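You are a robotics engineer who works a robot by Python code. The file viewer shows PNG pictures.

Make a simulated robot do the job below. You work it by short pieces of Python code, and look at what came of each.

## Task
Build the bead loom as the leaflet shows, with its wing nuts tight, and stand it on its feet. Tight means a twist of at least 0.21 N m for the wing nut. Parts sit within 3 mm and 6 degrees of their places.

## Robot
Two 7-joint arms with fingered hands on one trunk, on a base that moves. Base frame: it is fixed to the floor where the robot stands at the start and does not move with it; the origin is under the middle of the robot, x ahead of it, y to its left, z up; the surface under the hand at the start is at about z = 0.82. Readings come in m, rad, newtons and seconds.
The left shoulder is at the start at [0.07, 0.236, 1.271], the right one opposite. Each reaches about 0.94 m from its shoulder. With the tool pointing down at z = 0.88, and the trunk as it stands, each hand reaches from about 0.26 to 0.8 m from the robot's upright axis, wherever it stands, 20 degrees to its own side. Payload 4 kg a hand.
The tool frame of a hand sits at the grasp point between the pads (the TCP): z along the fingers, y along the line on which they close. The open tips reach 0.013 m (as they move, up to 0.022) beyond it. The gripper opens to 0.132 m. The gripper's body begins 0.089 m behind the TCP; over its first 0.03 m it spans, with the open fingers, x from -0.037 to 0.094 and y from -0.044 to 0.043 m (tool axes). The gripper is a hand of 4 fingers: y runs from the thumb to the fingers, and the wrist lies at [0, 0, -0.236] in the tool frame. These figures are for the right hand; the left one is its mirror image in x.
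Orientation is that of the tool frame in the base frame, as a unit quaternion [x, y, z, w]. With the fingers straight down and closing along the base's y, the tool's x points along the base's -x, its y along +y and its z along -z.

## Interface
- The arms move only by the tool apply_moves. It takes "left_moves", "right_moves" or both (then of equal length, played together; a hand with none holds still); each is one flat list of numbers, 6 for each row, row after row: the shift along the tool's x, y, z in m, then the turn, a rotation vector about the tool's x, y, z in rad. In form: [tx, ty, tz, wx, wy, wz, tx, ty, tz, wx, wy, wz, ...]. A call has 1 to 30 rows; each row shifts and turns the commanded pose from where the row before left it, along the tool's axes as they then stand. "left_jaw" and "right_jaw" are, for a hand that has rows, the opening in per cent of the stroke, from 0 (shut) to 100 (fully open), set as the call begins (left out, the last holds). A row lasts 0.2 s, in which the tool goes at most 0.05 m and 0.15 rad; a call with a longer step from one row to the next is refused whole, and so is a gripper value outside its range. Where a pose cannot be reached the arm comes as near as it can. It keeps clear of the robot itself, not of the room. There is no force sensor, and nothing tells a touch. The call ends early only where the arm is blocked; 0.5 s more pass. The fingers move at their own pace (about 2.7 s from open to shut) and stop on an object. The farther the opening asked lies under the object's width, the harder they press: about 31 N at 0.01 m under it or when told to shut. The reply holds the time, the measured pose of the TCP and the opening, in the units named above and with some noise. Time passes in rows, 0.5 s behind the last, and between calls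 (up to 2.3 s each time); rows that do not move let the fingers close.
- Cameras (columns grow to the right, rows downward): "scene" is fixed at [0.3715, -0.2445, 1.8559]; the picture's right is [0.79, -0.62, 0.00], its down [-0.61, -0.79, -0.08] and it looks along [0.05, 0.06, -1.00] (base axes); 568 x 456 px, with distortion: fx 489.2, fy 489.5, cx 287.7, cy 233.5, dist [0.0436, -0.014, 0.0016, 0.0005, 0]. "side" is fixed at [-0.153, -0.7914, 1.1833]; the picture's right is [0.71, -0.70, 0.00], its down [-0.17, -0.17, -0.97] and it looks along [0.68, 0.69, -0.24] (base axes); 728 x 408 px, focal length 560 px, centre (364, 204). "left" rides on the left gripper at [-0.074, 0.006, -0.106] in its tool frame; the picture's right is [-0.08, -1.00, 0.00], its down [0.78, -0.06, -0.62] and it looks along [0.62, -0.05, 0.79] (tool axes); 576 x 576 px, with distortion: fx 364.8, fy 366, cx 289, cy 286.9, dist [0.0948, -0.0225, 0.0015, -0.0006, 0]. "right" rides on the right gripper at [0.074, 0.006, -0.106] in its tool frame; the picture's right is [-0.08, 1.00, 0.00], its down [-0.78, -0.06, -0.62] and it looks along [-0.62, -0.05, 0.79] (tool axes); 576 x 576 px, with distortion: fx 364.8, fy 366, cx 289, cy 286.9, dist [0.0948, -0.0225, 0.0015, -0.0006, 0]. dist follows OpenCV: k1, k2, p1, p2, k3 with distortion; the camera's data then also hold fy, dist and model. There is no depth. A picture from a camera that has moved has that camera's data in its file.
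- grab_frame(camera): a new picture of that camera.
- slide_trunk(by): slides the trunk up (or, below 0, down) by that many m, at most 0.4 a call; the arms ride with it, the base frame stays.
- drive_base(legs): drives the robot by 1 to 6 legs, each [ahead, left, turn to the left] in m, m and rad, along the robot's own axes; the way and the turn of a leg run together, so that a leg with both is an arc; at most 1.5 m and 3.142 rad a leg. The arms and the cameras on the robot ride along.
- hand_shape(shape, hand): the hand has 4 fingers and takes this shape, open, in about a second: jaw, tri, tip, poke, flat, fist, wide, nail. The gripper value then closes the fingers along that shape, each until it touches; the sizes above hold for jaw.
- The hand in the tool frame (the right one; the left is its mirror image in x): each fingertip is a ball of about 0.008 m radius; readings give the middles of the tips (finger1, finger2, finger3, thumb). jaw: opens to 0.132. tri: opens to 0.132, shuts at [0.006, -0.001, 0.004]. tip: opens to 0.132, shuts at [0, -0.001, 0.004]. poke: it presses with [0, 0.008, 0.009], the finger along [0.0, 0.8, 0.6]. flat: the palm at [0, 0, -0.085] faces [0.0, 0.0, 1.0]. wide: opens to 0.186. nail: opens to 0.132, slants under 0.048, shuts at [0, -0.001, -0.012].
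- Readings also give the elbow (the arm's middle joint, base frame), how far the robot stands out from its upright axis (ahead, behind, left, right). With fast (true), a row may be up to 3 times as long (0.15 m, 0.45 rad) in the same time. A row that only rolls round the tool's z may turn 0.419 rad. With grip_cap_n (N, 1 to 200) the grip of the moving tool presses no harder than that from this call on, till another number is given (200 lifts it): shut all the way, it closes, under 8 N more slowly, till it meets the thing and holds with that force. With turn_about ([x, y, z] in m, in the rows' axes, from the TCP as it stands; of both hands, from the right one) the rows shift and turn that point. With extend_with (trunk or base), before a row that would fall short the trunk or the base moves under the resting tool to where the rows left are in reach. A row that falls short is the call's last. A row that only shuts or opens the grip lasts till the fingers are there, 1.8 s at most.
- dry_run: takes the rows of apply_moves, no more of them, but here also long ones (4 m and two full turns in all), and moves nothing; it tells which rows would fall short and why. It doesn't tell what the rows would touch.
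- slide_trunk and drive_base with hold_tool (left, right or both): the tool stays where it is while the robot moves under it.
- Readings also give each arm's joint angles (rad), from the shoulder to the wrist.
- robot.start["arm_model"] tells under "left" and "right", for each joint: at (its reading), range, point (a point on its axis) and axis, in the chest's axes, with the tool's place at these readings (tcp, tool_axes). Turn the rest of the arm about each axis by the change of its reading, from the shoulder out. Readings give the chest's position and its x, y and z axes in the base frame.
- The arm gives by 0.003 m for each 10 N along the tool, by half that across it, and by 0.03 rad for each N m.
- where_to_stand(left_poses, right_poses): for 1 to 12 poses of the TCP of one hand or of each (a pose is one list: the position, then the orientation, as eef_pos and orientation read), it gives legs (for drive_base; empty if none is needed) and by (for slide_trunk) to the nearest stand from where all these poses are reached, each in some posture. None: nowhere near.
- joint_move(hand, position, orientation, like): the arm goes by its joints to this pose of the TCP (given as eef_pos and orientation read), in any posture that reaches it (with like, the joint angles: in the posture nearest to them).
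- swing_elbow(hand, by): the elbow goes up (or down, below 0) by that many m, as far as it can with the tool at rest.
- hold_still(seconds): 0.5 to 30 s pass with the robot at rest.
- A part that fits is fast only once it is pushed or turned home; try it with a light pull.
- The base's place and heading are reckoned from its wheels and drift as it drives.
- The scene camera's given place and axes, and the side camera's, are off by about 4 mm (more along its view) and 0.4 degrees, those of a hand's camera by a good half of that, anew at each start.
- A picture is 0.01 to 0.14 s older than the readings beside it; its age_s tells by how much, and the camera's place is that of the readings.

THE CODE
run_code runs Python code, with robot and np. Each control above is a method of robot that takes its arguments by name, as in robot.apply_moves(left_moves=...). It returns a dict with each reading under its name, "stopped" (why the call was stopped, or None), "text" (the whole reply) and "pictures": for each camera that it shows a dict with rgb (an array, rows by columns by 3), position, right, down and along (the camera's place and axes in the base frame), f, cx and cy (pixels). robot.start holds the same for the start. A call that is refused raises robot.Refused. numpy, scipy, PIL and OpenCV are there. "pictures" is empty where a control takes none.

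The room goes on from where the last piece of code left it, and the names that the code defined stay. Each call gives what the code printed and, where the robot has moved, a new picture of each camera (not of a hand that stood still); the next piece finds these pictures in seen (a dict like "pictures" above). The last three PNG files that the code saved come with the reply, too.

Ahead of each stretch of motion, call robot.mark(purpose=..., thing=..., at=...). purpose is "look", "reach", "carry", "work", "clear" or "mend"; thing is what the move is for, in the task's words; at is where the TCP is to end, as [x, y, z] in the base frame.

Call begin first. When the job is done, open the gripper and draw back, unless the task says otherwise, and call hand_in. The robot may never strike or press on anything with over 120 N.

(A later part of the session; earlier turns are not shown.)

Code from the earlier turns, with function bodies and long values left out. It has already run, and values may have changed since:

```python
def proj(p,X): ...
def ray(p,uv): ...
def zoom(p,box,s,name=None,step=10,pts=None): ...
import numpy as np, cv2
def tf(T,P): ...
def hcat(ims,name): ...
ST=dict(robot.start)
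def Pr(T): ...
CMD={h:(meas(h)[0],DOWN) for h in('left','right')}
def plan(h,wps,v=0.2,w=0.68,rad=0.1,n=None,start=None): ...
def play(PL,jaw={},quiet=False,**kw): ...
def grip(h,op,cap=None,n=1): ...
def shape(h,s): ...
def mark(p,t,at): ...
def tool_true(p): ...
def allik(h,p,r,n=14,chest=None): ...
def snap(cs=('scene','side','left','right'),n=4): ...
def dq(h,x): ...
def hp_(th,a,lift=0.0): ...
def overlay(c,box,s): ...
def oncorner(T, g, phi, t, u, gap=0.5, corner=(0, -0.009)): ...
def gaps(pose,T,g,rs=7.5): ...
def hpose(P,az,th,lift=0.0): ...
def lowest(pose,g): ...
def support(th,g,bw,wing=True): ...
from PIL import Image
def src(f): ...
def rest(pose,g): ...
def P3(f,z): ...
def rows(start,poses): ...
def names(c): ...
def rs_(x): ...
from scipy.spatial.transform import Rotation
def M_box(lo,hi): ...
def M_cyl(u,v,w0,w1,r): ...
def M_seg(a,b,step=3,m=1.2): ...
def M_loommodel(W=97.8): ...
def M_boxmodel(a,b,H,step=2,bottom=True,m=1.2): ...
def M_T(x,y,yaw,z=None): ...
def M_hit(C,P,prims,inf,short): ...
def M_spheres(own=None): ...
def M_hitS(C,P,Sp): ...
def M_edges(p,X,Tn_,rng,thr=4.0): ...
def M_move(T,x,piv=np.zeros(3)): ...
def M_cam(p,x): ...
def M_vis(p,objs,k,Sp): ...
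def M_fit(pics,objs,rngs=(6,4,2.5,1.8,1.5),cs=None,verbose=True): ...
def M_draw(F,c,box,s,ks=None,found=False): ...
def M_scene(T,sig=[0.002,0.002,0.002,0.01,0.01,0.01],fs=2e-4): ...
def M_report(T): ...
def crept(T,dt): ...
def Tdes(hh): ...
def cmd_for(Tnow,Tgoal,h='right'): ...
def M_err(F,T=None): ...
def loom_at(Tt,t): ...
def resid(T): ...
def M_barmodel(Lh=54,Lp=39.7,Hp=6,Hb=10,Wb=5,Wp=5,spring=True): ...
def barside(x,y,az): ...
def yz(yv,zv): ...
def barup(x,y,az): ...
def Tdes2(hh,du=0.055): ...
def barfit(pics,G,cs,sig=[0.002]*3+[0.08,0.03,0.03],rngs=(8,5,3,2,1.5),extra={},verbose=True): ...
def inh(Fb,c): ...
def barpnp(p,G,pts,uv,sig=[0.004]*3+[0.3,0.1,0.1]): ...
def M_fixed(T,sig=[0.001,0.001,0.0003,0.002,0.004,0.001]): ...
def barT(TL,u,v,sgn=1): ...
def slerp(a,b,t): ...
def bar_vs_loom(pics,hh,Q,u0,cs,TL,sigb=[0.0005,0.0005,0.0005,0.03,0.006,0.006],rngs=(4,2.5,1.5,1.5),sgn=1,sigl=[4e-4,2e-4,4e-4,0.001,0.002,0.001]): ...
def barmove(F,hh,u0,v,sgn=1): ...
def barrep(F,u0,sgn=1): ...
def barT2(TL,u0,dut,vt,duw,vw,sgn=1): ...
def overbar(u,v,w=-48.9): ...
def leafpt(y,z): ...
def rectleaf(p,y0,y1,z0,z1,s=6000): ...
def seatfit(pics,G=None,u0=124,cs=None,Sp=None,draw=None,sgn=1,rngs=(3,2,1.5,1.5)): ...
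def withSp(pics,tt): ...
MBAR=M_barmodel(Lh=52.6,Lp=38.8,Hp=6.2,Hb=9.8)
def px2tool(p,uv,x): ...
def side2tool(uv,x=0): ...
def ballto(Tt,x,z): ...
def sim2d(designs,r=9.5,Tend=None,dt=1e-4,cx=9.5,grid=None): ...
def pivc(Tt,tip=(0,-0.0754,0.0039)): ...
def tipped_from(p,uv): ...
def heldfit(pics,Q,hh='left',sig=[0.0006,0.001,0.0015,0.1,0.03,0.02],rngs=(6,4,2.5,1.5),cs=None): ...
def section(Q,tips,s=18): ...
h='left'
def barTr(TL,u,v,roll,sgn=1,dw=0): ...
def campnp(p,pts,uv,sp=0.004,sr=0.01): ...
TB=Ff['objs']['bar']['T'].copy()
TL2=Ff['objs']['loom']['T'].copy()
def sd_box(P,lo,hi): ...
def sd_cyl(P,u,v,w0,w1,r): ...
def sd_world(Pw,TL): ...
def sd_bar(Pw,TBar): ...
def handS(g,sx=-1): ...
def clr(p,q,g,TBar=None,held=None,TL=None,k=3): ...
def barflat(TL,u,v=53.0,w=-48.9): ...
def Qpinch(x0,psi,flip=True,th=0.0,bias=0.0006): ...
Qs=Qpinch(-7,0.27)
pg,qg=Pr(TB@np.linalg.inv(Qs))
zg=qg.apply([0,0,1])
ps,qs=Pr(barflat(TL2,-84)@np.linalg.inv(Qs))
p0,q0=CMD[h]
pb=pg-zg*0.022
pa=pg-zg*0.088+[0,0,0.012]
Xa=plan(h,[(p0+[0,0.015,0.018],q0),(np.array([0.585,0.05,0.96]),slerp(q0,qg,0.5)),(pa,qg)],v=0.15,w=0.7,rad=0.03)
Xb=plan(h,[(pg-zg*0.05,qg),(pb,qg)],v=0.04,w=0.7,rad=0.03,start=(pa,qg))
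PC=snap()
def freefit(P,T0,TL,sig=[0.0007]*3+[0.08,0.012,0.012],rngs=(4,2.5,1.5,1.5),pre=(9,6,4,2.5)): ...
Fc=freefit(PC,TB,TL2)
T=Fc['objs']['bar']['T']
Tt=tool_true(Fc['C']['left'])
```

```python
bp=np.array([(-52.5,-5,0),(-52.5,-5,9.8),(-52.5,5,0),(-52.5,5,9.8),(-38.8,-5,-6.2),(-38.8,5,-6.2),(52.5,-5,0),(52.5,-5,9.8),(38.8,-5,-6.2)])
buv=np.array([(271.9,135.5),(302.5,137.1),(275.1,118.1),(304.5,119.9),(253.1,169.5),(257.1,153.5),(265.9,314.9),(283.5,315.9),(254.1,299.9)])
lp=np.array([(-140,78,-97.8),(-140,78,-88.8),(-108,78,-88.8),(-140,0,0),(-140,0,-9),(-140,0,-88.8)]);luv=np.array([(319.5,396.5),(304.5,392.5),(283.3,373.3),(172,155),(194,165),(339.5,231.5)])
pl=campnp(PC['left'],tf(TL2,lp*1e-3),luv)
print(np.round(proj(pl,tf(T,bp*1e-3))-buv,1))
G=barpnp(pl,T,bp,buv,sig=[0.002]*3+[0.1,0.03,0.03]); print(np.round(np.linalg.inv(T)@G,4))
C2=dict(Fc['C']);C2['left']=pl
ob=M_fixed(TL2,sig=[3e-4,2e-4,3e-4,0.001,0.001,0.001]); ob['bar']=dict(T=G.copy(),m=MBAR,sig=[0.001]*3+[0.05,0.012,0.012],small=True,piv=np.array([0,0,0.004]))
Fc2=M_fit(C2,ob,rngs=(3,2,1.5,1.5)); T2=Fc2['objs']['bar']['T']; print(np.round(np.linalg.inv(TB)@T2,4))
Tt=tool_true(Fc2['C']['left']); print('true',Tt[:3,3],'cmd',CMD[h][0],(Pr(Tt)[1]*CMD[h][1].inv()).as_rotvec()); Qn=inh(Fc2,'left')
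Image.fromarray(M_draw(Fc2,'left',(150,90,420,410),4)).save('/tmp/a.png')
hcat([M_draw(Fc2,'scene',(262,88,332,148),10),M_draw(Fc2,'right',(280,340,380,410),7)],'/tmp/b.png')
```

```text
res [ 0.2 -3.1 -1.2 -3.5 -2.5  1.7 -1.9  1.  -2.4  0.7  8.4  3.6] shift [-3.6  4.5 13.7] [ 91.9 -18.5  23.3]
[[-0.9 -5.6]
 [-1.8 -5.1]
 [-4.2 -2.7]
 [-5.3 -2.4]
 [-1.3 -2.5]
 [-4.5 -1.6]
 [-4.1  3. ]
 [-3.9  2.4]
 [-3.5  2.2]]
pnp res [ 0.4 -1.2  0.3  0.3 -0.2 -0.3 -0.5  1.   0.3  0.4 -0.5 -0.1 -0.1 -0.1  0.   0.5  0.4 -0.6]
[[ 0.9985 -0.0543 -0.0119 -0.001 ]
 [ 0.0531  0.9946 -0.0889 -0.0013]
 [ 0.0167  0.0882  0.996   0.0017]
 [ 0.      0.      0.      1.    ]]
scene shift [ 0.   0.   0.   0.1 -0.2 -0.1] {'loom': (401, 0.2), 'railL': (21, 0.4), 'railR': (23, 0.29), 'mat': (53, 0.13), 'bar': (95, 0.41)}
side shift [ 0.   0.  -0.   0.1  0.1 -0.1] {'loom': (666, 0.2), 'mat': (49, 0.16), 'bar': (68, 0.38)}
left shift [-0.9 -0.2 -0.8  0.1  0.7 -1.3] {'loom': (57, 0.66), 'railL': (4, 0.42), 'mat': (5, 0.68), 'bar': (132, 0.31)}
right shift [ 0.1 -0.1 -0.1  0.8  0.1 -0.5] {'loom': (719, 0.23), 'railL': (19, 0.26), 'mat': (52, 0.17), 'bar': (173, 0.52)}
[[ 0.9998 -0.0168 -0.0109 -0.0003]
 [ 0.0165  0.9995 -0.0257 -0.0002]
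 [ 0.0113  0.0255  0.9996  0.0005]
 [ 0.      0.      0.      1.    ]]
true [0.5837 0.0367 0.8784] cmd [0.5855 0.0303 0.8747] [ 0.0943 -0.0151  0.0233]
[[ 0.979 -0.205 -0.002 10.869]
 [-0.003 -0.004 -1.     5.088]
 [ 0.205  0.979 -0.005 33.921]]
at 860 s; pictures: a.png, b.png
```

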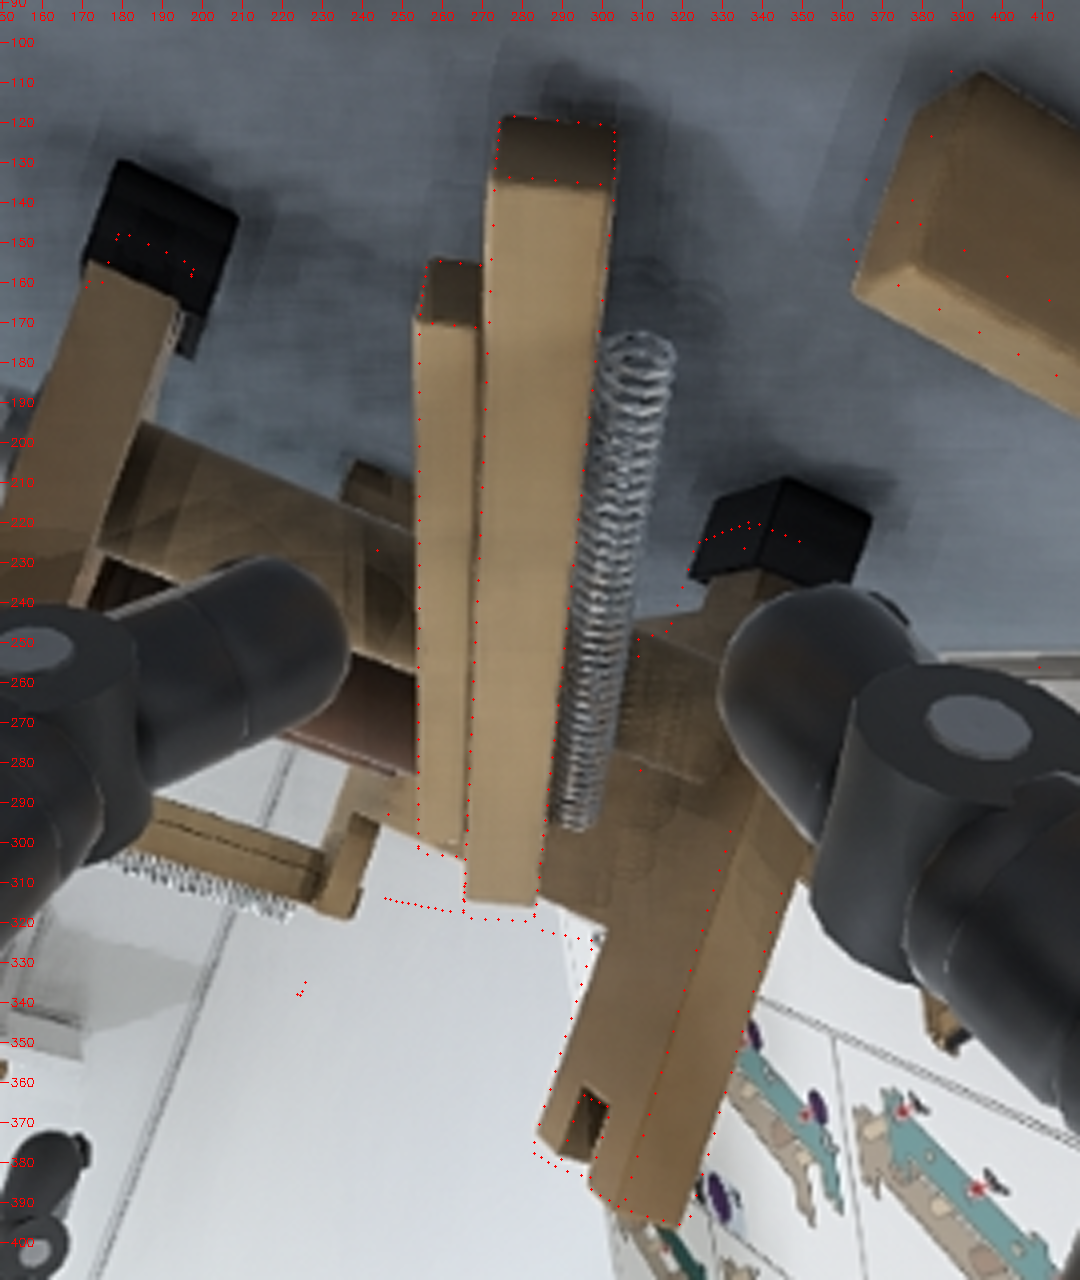

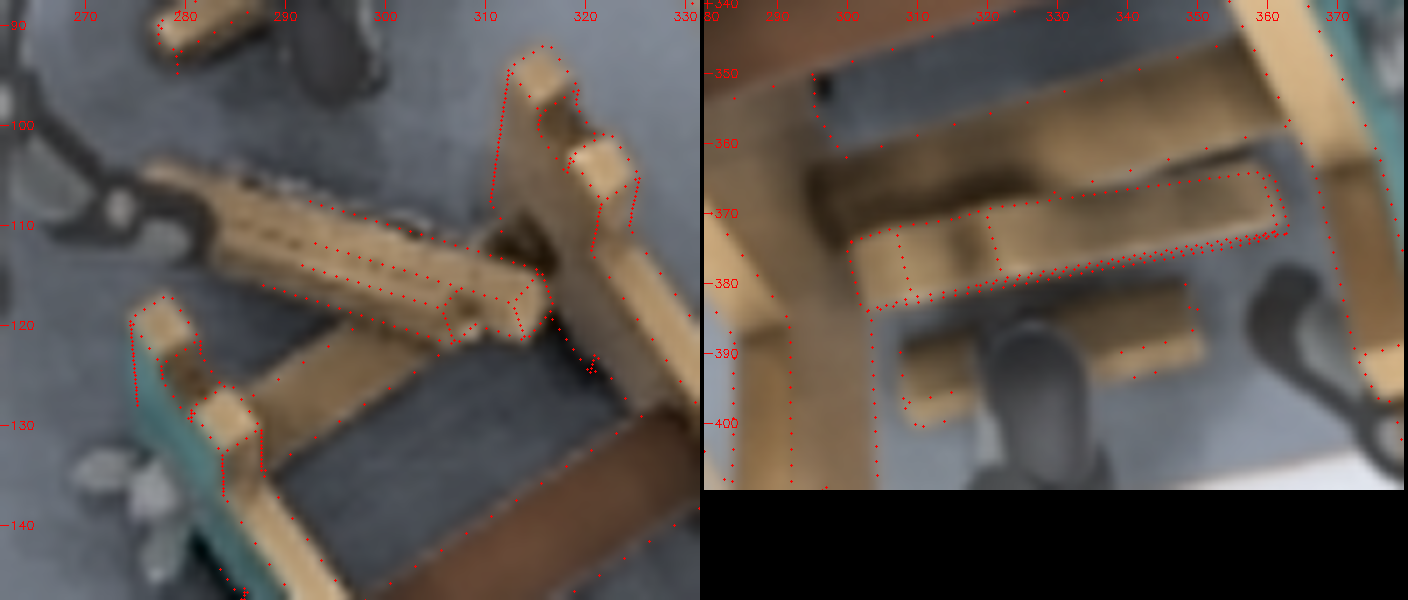

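```python
pts=np.vstack([tf(TL2,np.array(lp[:5].tolist()+[(108,48,-88.8)])*1e-3),tf(T,bp*1e-3)]); uv=np.vstack([luv[:5],[(243.5,295)],buv])
print(np.round(proj(PC['left'],pts)-uv,1))
pl=campnp(PC['left'],pts,uv,sp=0.003,sr=0.006)
C2=dict(Fc['C']);C2['left']=pl
ob=M_fixed(TL2,sig=[3e-4,2e-4,3e-4,0.001,0.001,0.001]); ob['bar']=dict(T=T.copy(),m=MBAR,sig=[0.001]*3+[0.05,0.012,0.012],small=True,piv=np.array([0,0,0.004]))
Fc2=M_fit(C2,ob,rngs=(4,3,2,1.5,1.5)); T2=Fc2['objs']['bar']['T']; print(np.round(np.linalg.inv(TB)@T2,4))
Tt=tool_true(Fc2['C']['left']); print('true',Tt[:3,3],'cmd',CMD[h][0],(Pr(Tt)[1]*CMD[h][1].inv()).as_rotvec()); Qn=inh(Fc2,'left')
Image.fromarray(M_draw(Fc2,'left',(130,90,550,410),3)).save('/tmp/a.png')
```

```text
[[ 2.3 -1.1]
 [ 0.4 -2. ]
 [ 1.5 -2.3]
 [ 0.5 -8.4]
 [ 1.1 -7.8]
 [-6.2 -4.1]
 [ 2.7 -8.5]
 [ 4.5 -7.4]
 [ 1.1 -9.1]
 [ 2.6 -8.2]
 [ 1.4 -4.4]
 [-0.3 -6.3]
 [ 1.4 -1.8]
 [ 2.  -1.6]
 [ 1.5 -2.1]]
res [ 0.5  0.5 -1.2 -0.4  1.  -0.3  2.2 -1.7  2.1 -1.5 -3.8 -0.9 -0.4 -0.7  0.4  0.3 -1.6 -0.7 -1.1  0.1 -0.5  1.8 -1.9  0.5  1.2  0.9  1.5  1.1  1.3
  0.7] shift [ 1.7  3.6 -0.5] [  4.6   4.  -14. ]
scene shift [ 0.  -0.   0.  -0.1 -0.  -0. ] {'loom': (400, 0.19), 'railL': (21, 0.28), 'railR': (24, 0.21), 'mat': (53, 0.15), 'bar': (99, 0.32)}
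side shift [ 0.   0.  -0.   0.   0.1 -0.1] {'loom': (665, 0.2), 'mat': (49, 0.17), 'bar': (64, 0.48)}
left shift [ 0.   0.3 -0.3 -0.9  0.2  0.8] {'loom': (95, 0.23), 'railL': (31, 0.69), 'mat': (12, 0.17), 'bar': (141, 0.26)}
right shift [-0.1 -0.  -0.1  0.1 -0.2 -0.5] {'loom': (720, 0.23), 'railL': (19, 0.36), 'mat': (51, 0.07), 'bar': (178, 0.31)}
[[ 1.     -0.0048  0.0079 -0.0001]
 [ 0.0048  0.9999  0.0106 -0.    ]
 [-0.0079 -0.0106  0.9999 -0.0002]
 [ 0.      0.      0.      1.    ]]
true [0.5851 0.0338 0.8753] cmd [0.5855 0.0303 0.8747] [ 0.006  0.007 -0.012]
[[ 0.965 -0.261  0.003  8.778]
 [-0.006 -0.033 -0.999  4.993]
 [ 0.261  0.965 -0.034 31.074]]
at 860 s; pictures: a.png
```

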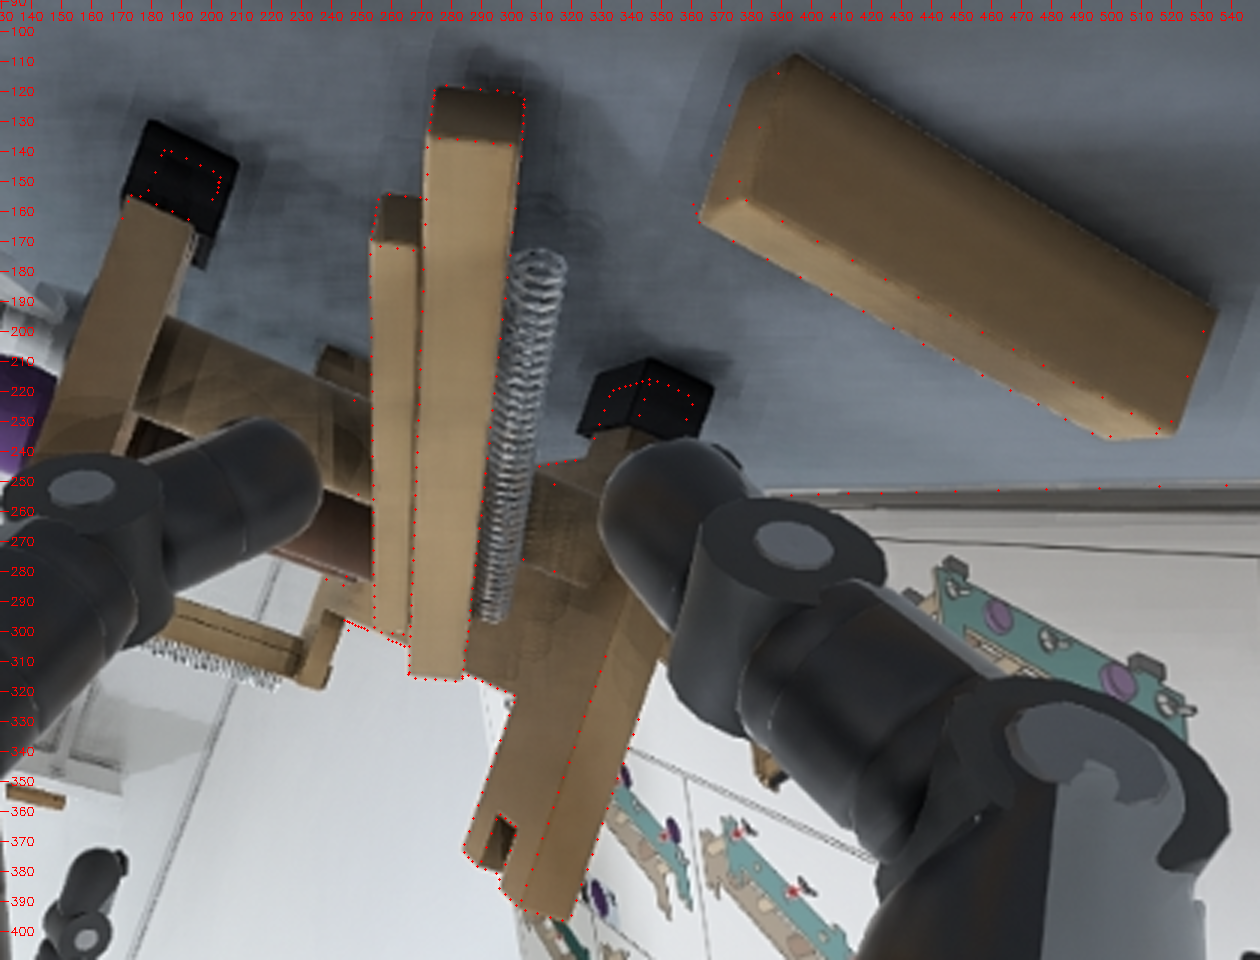

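```python
TB=T2.copy()
goal=TB@np.linalg.inv(Qs)
pn,qn=cmd_for(Tt,goal,h); print(pn,pg,(qn*CMD[h][1].inv()).as_rotvec())
qn=CMD[h][1]
print(clr(*Pr(goal),33,TB,k=5))
mark('mend','spring bar',pn)
r=play({h:plan(h,[(pn,qn)],v=0.04)})
PD=snap()
def seed(P,Fprev,Pprev,c='left'):
    # carry the last found camera error over to a new picture
    a,b=Fprev['C'][c],Pprev[c];Ra=np.c_[a['right'],a['down'],a['along']]@np.linalg.inv(np.c_[b['right'],b['down'],b['along']])
    q=dict(P[c]);q['position']=np.asarray(P[c]['position'])+np.asarray(a['position'])-np.asarray(b['position'])
    for k in('right','down','along'): q[k]=Ra@np.asarray(P[c][k])
    O=dict(P);O[c]=q;return O
Fd=freefit(seed(PD,Fc2,PC),TB,TL2,pre=(7,5,3,2)); print(np.round(np.linalg.inv(TB)@Fd['objs']['bar']['T'],4))
Tt=tool_true(Fd['C']['left']); print('true',Tt[:3,3],'goal',goal[:3,3]); Qn=inh(Fd,'left')
im=M_draw(Fd,'left',(150,90,420,410),4)
Image.fromarray(im).save('/tmp/a.png'); print(ST['left_fingertips'])
```

```text
[0.5853 0.0093 0.8607] [0.585  0.0129 0.8612] [-0.0056 -0.0025 -0.0013]
[(5.1, 'thumb-bar'), (5.8, 'finger-teal'), (7.4, 'spare-tealpost'), (7.6, 'finger-spacer'), (12.7, 'thumb-wood')]
t 861.8 rows 5
left pos [0.5844 0.011  0.8615] err mm [-0.9  1.7  0.8] rot err mrad [1.2 3.3 1.2] open 0.0329 j [ 1.04  0.57 -1.28  1.29 -0.93  0.35 -0.63]
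scene shift [-0.  0.  0.  0.  0. -0.] {'loom': (397, 0.2), 'railL': (16, 0.33), 'railR': (24, 0.24), 'mat': (54, 0.13), 'bar': (98, 0.33)}
side shift [ 0.   0.  -0.   0.1  0.  -0. ] {'loom': (665, 0.19), 'mat': (46, 0.14), 'bar': (64, 0.39)}
left shift [-0.3 -0.1 -0.2 -0.8 -0.8  1.9] {'loom': (99, 0.26), 'railL': (30, 0.53), 'railR': (4, 0.58), 'mat': (8, 0.84), 'bar': (145, 0.26)}
right shift [-0.1  0.  -0.   0.1 -0.3 -0.3] {'loom': (712, 0.24), 'railL': (12, 0.21), 'mat': (53, 0.13), 'bar': (86, 0.48)}
[[ 1.      0.0033 -0.0021  0.0002]
 [-0.0034  0.9994 -0.0355  0.0003]
 [ 0.002   0.0355  0.9994  0.0001]
 [ 0.      0.      0.      1.    ]]
true [0.5848 0.014  0.8612] goal [0.5849 0.0129 0.8612]
[[ 0.965 -0.262  0.011  7.498]
 [-0.007 -0.067 -0.998  4.986]
 [ 0.262  0.963 -0.066  7.13 ]]
[[-0.0231, 0.0984, -0.0093], [0.0001, 0.0242, 0.0048], [0.0235, 0.1005, -0.0113], [-0.0002, -0.0251, 0.0036]]
at 862 s; pictures: scene, left, side, a.png
```

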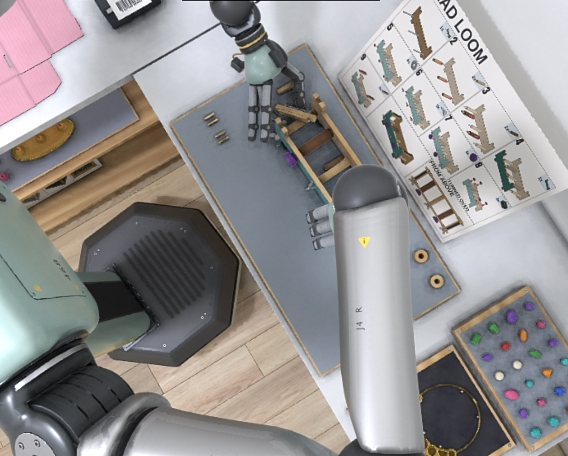

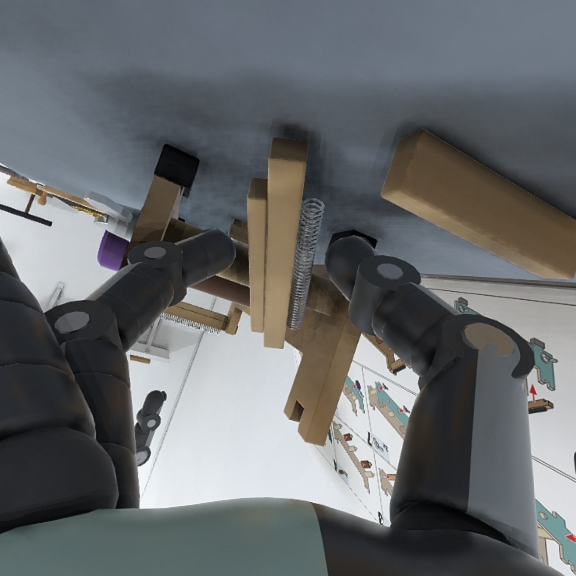

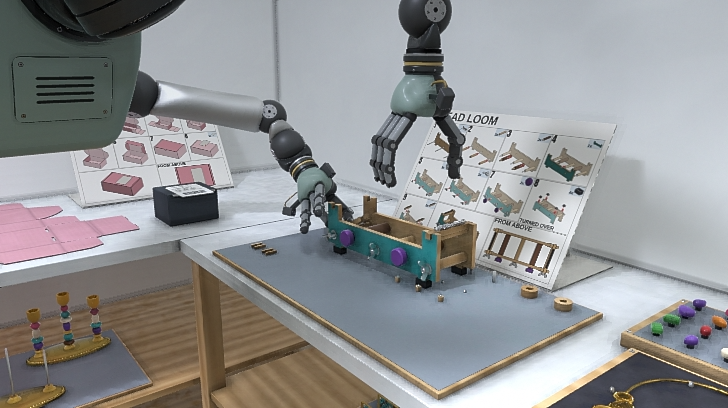

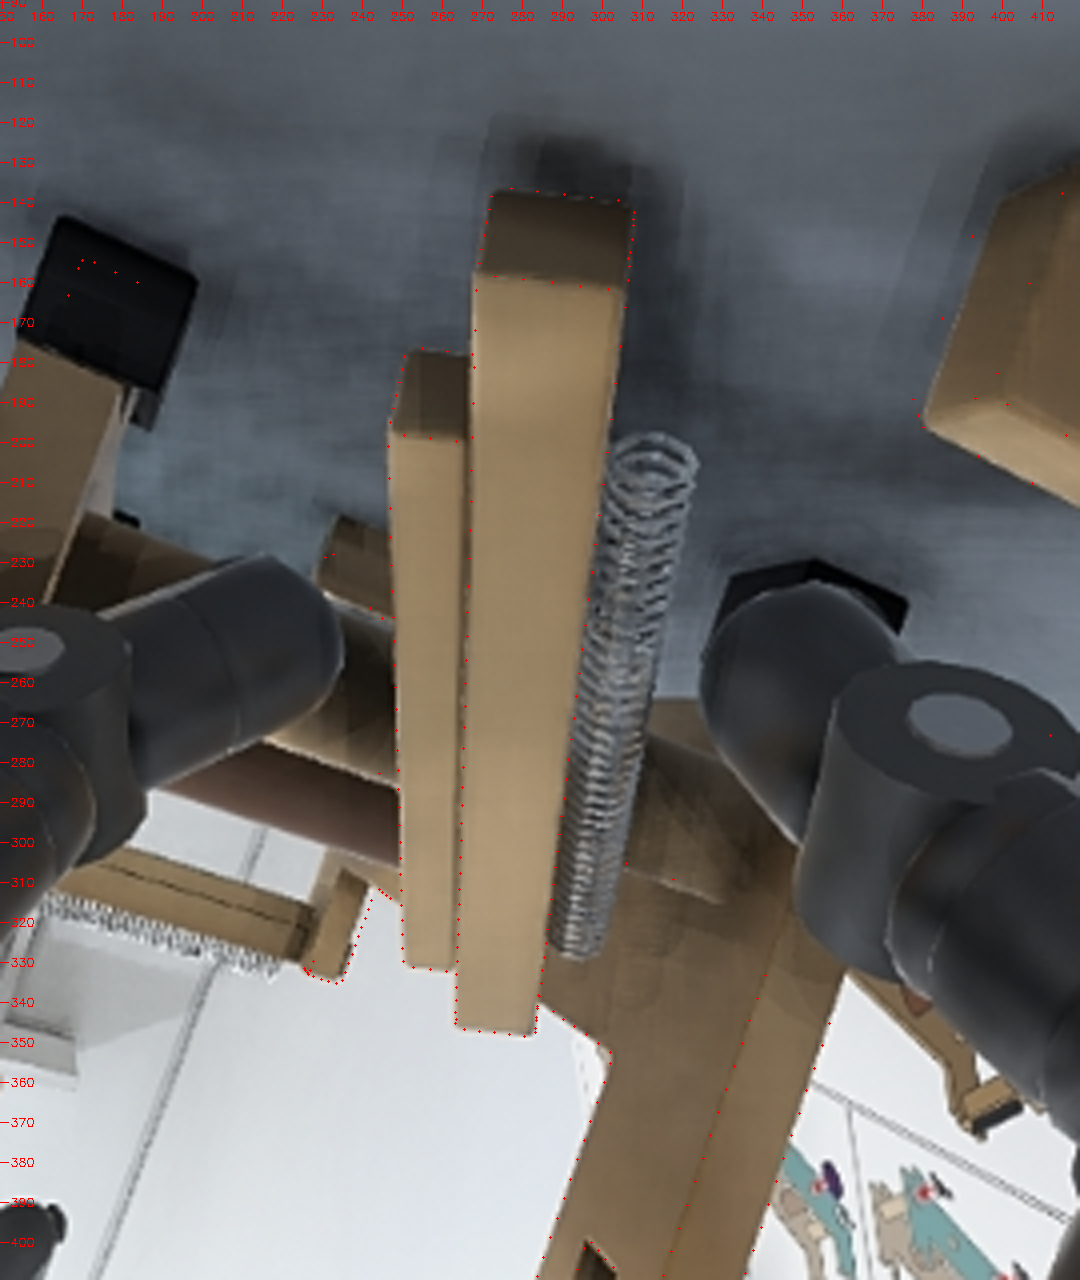

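```python
p=Fd['C']['left']; Ti=np.linalg.inv(tool_true(p))
for nm,uv_ in (('finger',(213,251)),('thumb',(352,261.5))):
    o=tf(Ti,np.asarray(p['position'])[None])[0]; d=Ti[:3,:3]@np.asarray(ray(p,uv_)).ravel(); print(nm,np.round((o-d*o[0]/d[0])*1e3,1))
TB=Fd['objs']['bar']['T'].copy(); Qh=Qn.copy()
ps,qs=Pr(barflat(TL2,-84)@np.linalg.inv(Qh))
pt,qt=Pr(Tt)
def carry(dz1,dz2):
    wps=[(pt+[0,0.002,0.022],slerp(qt,qs,0.06)),(np.array([0.582,0.004,dz1]),slerp(qt,qs,0.40)),(np.array([0.574,-0.04,dz2]),slerp(qt,qs,0.88)),(ps+[0,0,0.012],qs),(ps,qs)]
    return plan(h,wps,v=0.12,w=0.72,rad=0.02,start=(pt,qt))
Xc=carry(0.935,0.945); print(len(Xc))
for p_,q_ in Xc: print(np.round(p_,4),clr(p_,q_,23,None,Qh,k=4))
```

```text
finger [ 0.  25.1  7.2]
thumb [  0.  -26.7   6.2]
11
[0.5848 0.0157 0.8814] [(8.2, 'finger-tealpost'), (8.3, 'BAR-woodpost'), (9.1, 'finger-teal'), (11.0, 'BAR-wood')]
[0.584  0.0124 0.8985] [(2.3, 'finger-tealpost'), (2.7, 'BAR-woodpost'), (15.5, 'finger-teal'), (18.3, 'BAR-wood')]
[0.5831 0.0088 0.9141] [(3.0, 'BAR-woodpost'), (5.9, 'finger-tealpost'), (20.0, 'thumb-woodpost'), (21.6, 'BAR-tealpost')]
[0.5823 0.0052 0.9297] [(12.0, 'BAR-woodpost'), (16.0, 'BAR-tealpost'), (18.0, 'finger-tealpost'), (20.9, 'thumb-woodpost')]
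[ 0.5808 -0.0027  0.9365] [(8.5, 'BAR-tealpost'), (15.0, 'BAR-woodpost'), (21.1, 'thumb-woodpost'), (23.4, 'finger-tealpost')]
[ 0.5791 -0.0121  0.9387] [(-0.3, 'BAR-tealpost'), (14.2, 'BAR-woodpost'), (22.6, 'thumb-woodpost'), (25.4, 'finger-tealpost')]
[ 0.5773 -0.022   0.9409] [(1.4, 'BAR-tealpost'), (14.0, 'BAR-woodpost'), (26.5, 'thumb-woodpost'), (28.5, 'finger-tealpost')]
[ 0.5756 -0.0314  0.9431] [(5.8, 'BAR-tealpost'), (15.2, 'BAR-woodpost'), (30.7, 'thumb-woodpost'), (33.5, 'finger-tealpost')]
[ 0.5737 -0.0409  0.9429] [(7.9, 'BAR-tealpost'), (15.3, 'BAR-woodpost'), (30.6, 'thumb-tealpost'), (34.4, 'thumb-woodpost')]
[ 0.5707 -0.0518  0.922 ] [(10.8, 'BAR-tealpost'), (11.4, 'BAR-woodpost'), (18.6, 'BAR-teal'), (19.6, 'BAR-wood')]
[ 0.5697 -0.0554  0.9029] [(-0.0, 'BAR-teal'), (0.0, 'BAR-wood'), (9.1, 'BAR-knob'), (9.7, 'finger-roller')]
at 862 s; pictures: none, as the robot has not moved
```

```python
wps=[(pt+[0,0.008,0.035],slerp(qt,qs,0.05)),(np.array([0.583,0.008,0.952]),slerp(qt,qs,0.42)),(np.array([0.572,-0.048,0.953]),slerp(qt,qs,0.92)),(ps+[0,0,0.010],qs),(ps,qs)]
Xc=plan(h,wps,v=0.115,w=0.68,rad=0.02,start=(pt,qt)); print(len(Xc))
pp,qq=pt,qt
for p_,q_ in Xc:
    print(np.round(p_,4),'%.3f'%(q_*qq.inv()).magnitude(),clr((p_+pp)/2,slerp(qq,q_,0.5),23,None,Qh,k=1),clr(p_,q_,23,None,Qh,k=3)); pp,qq=p_,q_
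```

```text
13
[0.5848 0.0183 0.8803] 0.036 [(9.6, 'BAR-mat')] [(10.3, 'BAR-woodpost'), (11.6, 'finger-tealpost'), (11.8, 'finger-teal')]
[0.5847 0.021  0.8999] 0.063 [(8.9, 'BAR-woodpost')] [(7.5, 'BAR-woodpost'), (12.0, 'finger-tealpost'), (19.5, 'finger-teal')]
[0.5842 0.0172 0.9153] 0.136 [(6.2, 'BAR-woodpost')] [(7.8, 'BAR-woodpost'), (8.8, 'finger-tealpost'), (23.2, 'thumb-woodpost')]
[0.5837 0.0135 0.9299] 0.129 [(11.1, 'BAR-woodpost')] [(15.2, 'BAR-woodpost'), (17.4, 'finger-tealpost'), (23.2, 'thumb-woodpost')]
[0.5832 0.0099 0.9445] 0.129 [(19.9, 'BAR-woodpost')] [(20.8, 'BAR-tealpost'), (25.1, 'BAR-woodpost'), (25.6, 'thumb-woodpost')]
[0.582  0.0027 0.9521] 0.129 [(18.6, 'BAR-tealpost')] [(18.6, 'BAR-tealpost'), (28.0, 'thumb-woodpost'), (29.7, 'BAR-woodpost')]
[ 0.5797 -0.0087  0.9523] 0.136 [(15.5, 'BAR-tealpost')] [(12.6, 'BAR-tealpost'), (27.6, 'BAR-woodpost'), (28.0, 'thumb-woodpost')]
[ 0.5776 -0.0195  0.9525] 0.129 [(12.6, 'BAR-tealpost')] [(12.5, 'BAR-tealpost'), (25.7, 'BAR-woodpost'), (30.6, 'thumb-woodpost')]
[ 0.5755 -0.0304  0.9527] 0.129 [(13.8, 'BAR-tealpost')] [(14.9, 'BAR-tealpost'), (24.8, 'BAR-woodpost'), (34.2, 'thumb-woodpost')]
[ 0.5733 -0.0412  0.9529] 0.129 [(16.1, 'BAR-tealpost')] [(17.2, 'BAR-tealpost'), (25.4, 'BAR-woodpost'), (35.0, 'thumb-tealpost')]
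[ 0.5715 -0.0497  0.9438] 0.105 [(14.3, 'BAR-tealpost')] [(14.5, 'BAR-tealpost'), (19.4, 'BAR-woodpost'), (28.4, 'thumb-tealpost')]
[ 0.5703 -0.0537  0.9224] 0.057 [(11.6, 'BAR-tealpost')] [(12.2, 'BAR-tealpost'), (12.9, 'BAR-woodpost'), (19.1, 'BAR-teal')]
[ 0.5697 -0.0554  0.9029] 0.025 [(9.6, 'BAR-teal')] [(-0.0, 'BAR-teal'), (0.0, 'BAR-wood'), (9.1, 'BAR-knob')]
at 862 s; pictures: none, as the robot has not moved
```

```python
o0=pt-CMD[h][0]; o1=np.array([-0.0005,0.002,0.0008]); dR=CMD[h][1]*qt.inv()
Xe=Xc[:-1]+[(ps+[0,0,0.005],qs),(ps,qs)]
Xe=[(p_-(o0+(o1-o0)*(i+1)/len(Xe)),(dR*q_) if i<3 else q_) for i,(p_,q_) in enumerate(Xe)]
print(dq(h,Xe))
mark('mend','spring bar',Xe[-1][0])
grip(h,0.0,3); print(ST['t'],ST['left_opening'])
PE=snap(('left',),1)
if 0.017<ST['left_opening']<0.0245:
    r=play({h:Xe}); PF=snap()
    hcat([zoom(PE['left'],(150,90,420,410),2.5),zoom(PF['left'],(150,90,420,410),2.5)],'/tmp/a.png')
    Image.fromarray(zoom(PF['side'],(310,160,420,260),8)).save('/tmp/b.png')
else:
    Image.fromarray(zoom(PE['left'],(150,90,420,410),3)).save('/tmp/a.png')
```

```text
every row is in reach
t 863.1 rows 1
left pos [0.5843 0.0108 0.8617] err mm [-1.   1.5  1. ] rot err mrad [1.2 3.3 1.2] open 0.0184 j [ 1.04  0.57 -1.28  1.29 -0.93  0.35 -0.63]
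[[-0.023   0.0989 -0.0078]
 [-0.0006  0.0166  0.0049]
 [ 0.0223  0.0985 -0.0077]
 [ 0.     -0.0192  0.0042]]
863.1 0.0184
t 866.5 rows 14
left pos [ 0.5699 -0.055   0.9035] err mm [-0.3  2.4  1.4] rot err mrad [ 4.1 -0.1  0.5] open 0.0155 j [ 1.55  0.1  -1.74  1.48 -1.26 -0.25  1.29]
at 867 s; pictures: scene, left, side, a.png, b.png
```

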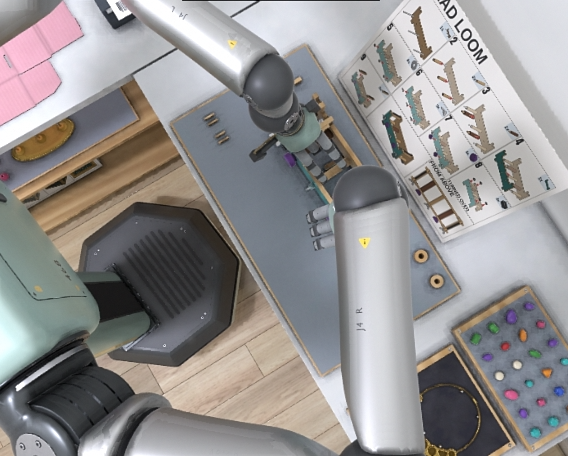

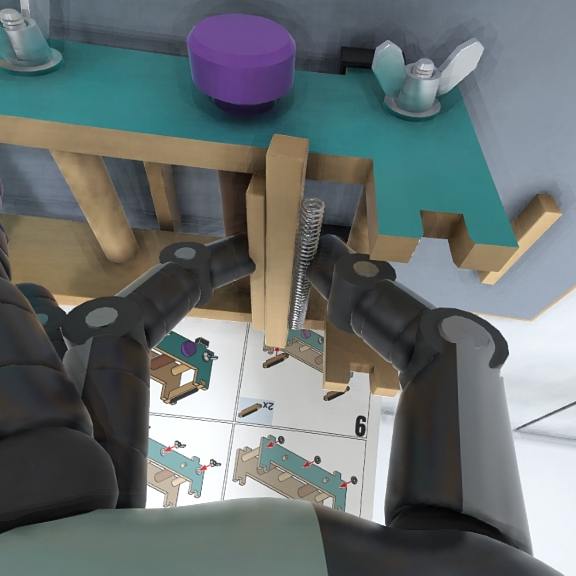

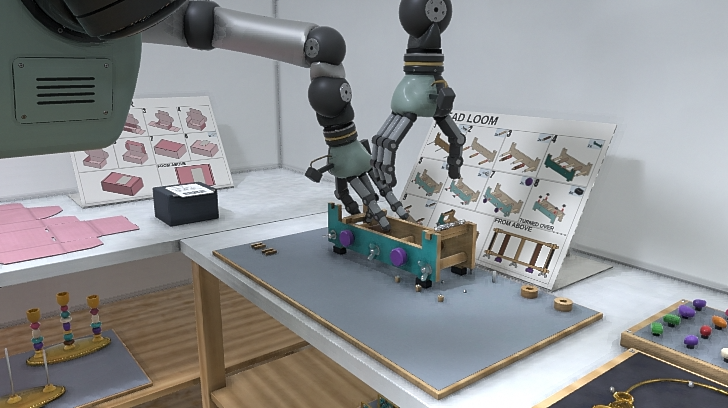

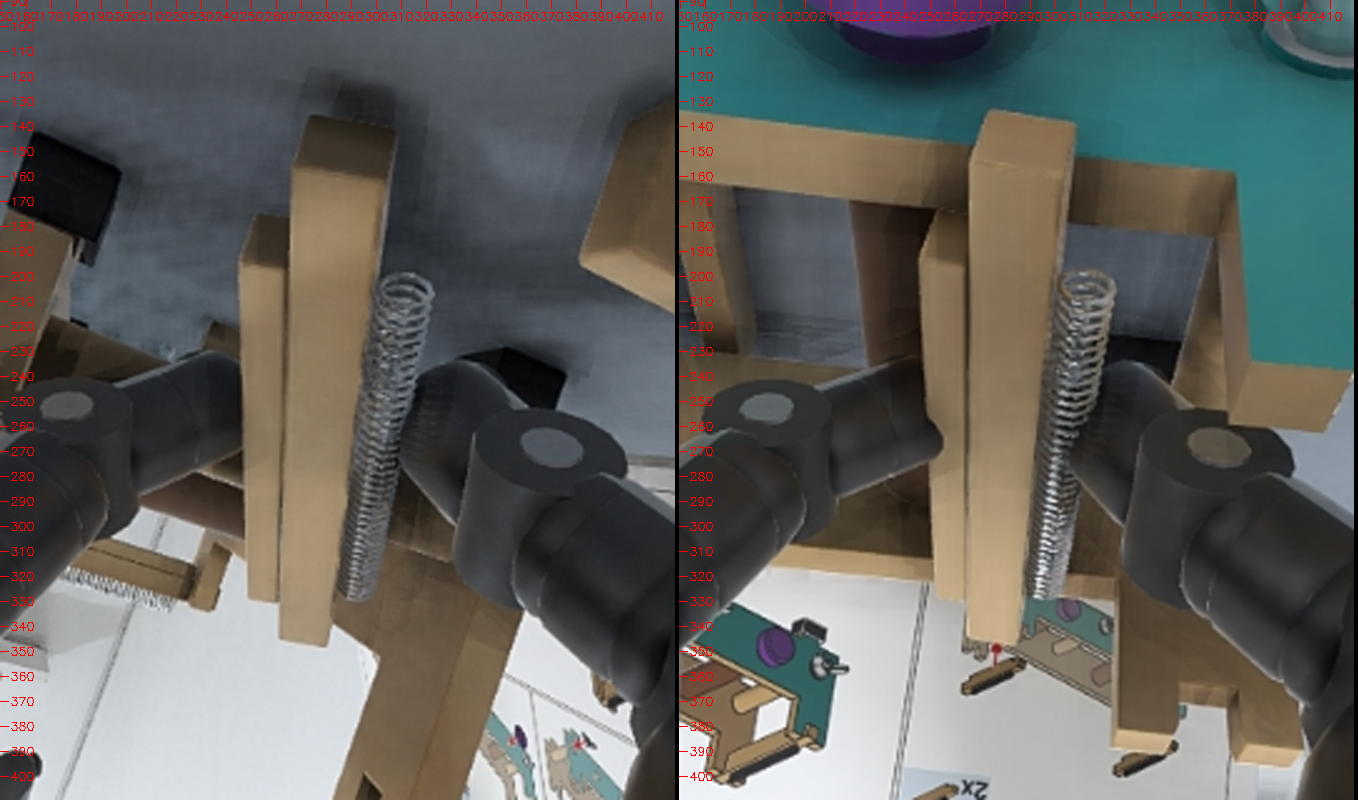

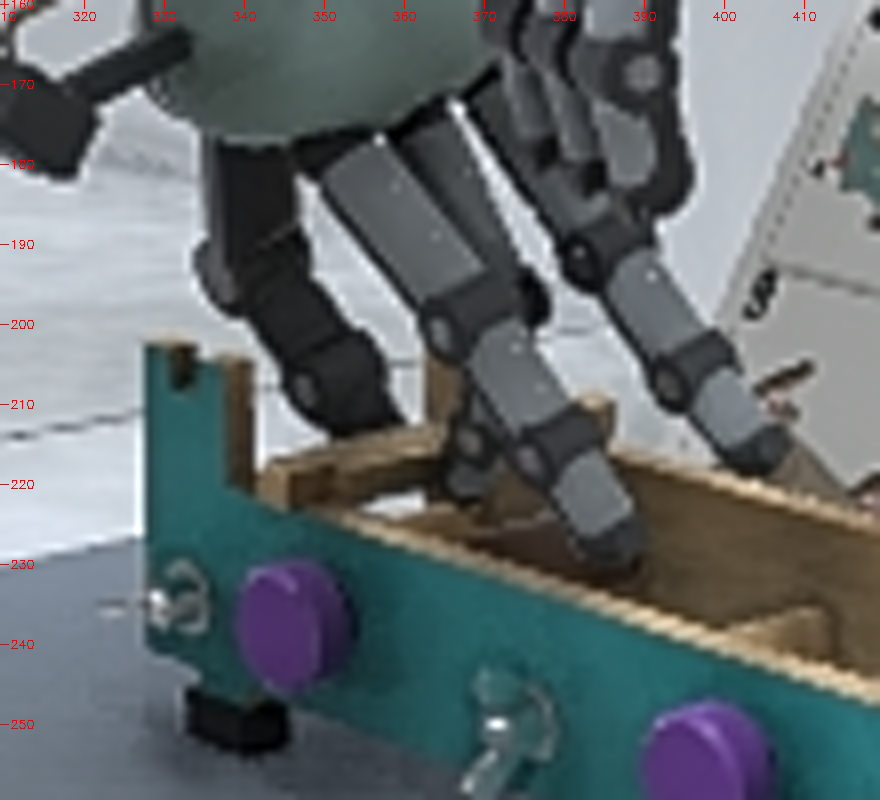

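```python
ob=M_fixed(TL2,sig=[3e-4,2e-4,3e-4,0.001,0.001,0.001]); ob['bar']=dict(T=tool_true(PF['left'])@Qh,m=MBAR,nofit=True,small=True)
F1=M_fit(PF,ob,rngs=(10,7,4,2.5,1.5))
Tt=tool_true(F1['C']['left']); print('true',Tt[:3,3],'cmd',CMD[h][0])
best=[]
for rl in (-0.25,0,0.25):
    G=M_move(Tt@Qh,np.zeros(6),np.zeros(3)); Rr=np.eye(4); Rr[:3,:3]=Rotation.from_rotvec([rl,0,0]).as_matrix(); Tp=np.eye(4); Tp[2,3]=0.004
    ob=M_fixed(TL2,sig=[3e-4,2e-4,3e-4,0.001,0.001,0.001]); ob['bar']=dict(T=G@Tp@Rr@np.linalg.inv(Tp),m=MBAR,sig=[0.0015]*3+[0.15,0.03,0.03],small=True,piv=np.array([0,0,0.004]))
    Fe=M_fit(F1['C'],ob,rngs=(5,3,2,1.5),verbose=False); best.append(Fe)
    Bl=np.linalg.inv(TL2)@Fe['objs']['bar']['T']; print(rl,'spring dir',np.round(Bl[:3,2],3),'ends',np.round(tf(Bl,np.array([[-0.0525,0,0.0049],[0.0525,0,0.0049]]))*1e3,1).tolist())
Image.fromarray(M_draw(best[1],'left',(150,90,420,410),4)).save('/tmp/a.png')
Image.fromarray(M_draw(best[1],'side',(320,190,400,250),12)).save('/tmp/b.png')
```

```text
scene shift [-0.   0.   0.   0.1  0.1 -0. ] {'loom': (146, 0.18), 'railR': (22, 0.41), 'mat': (44, 0.08)}
side shift [-0.1  0.1 -0.1  0.   0.4  0.2] {'loom': (564, 0.21), 'mat': (50, 0.25)}
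left shift [-0.4  0.8 -0.6  2.5  0.7 -2.3] {'loom': (212, 0.26), 'railL': (32, 0.11), 'railR': (1, 0.4), 'mat': (8, 0.32)}
right shift [-1.  -0.6  1.  -0.8  1.  -1.4] {'loom': (507, 0.21), 'mat': (46, 0.21)}
true [ 0.5696 -0.0552  0.9028] cmd [ 0.5702 -0.0574  0.9021]
-0.25 spring dir [-0.996  0.09   0.008] ends [[-84.2, 54.0, 5.2], [-85.1, 52.9, -99.8]]
0 spring dir [-0.995  0.095  0.008] ends [[-84.2, 54.0, 5.2], [-85.1, 52.9, -99.8]]
0.25 spring dir [-0.995  0.1    0.008] ends [[-84.2, 53.9, 5.2], [-85.1, 52.9, -99.8]]
at 867 s; pictures: a.png, b.png
```

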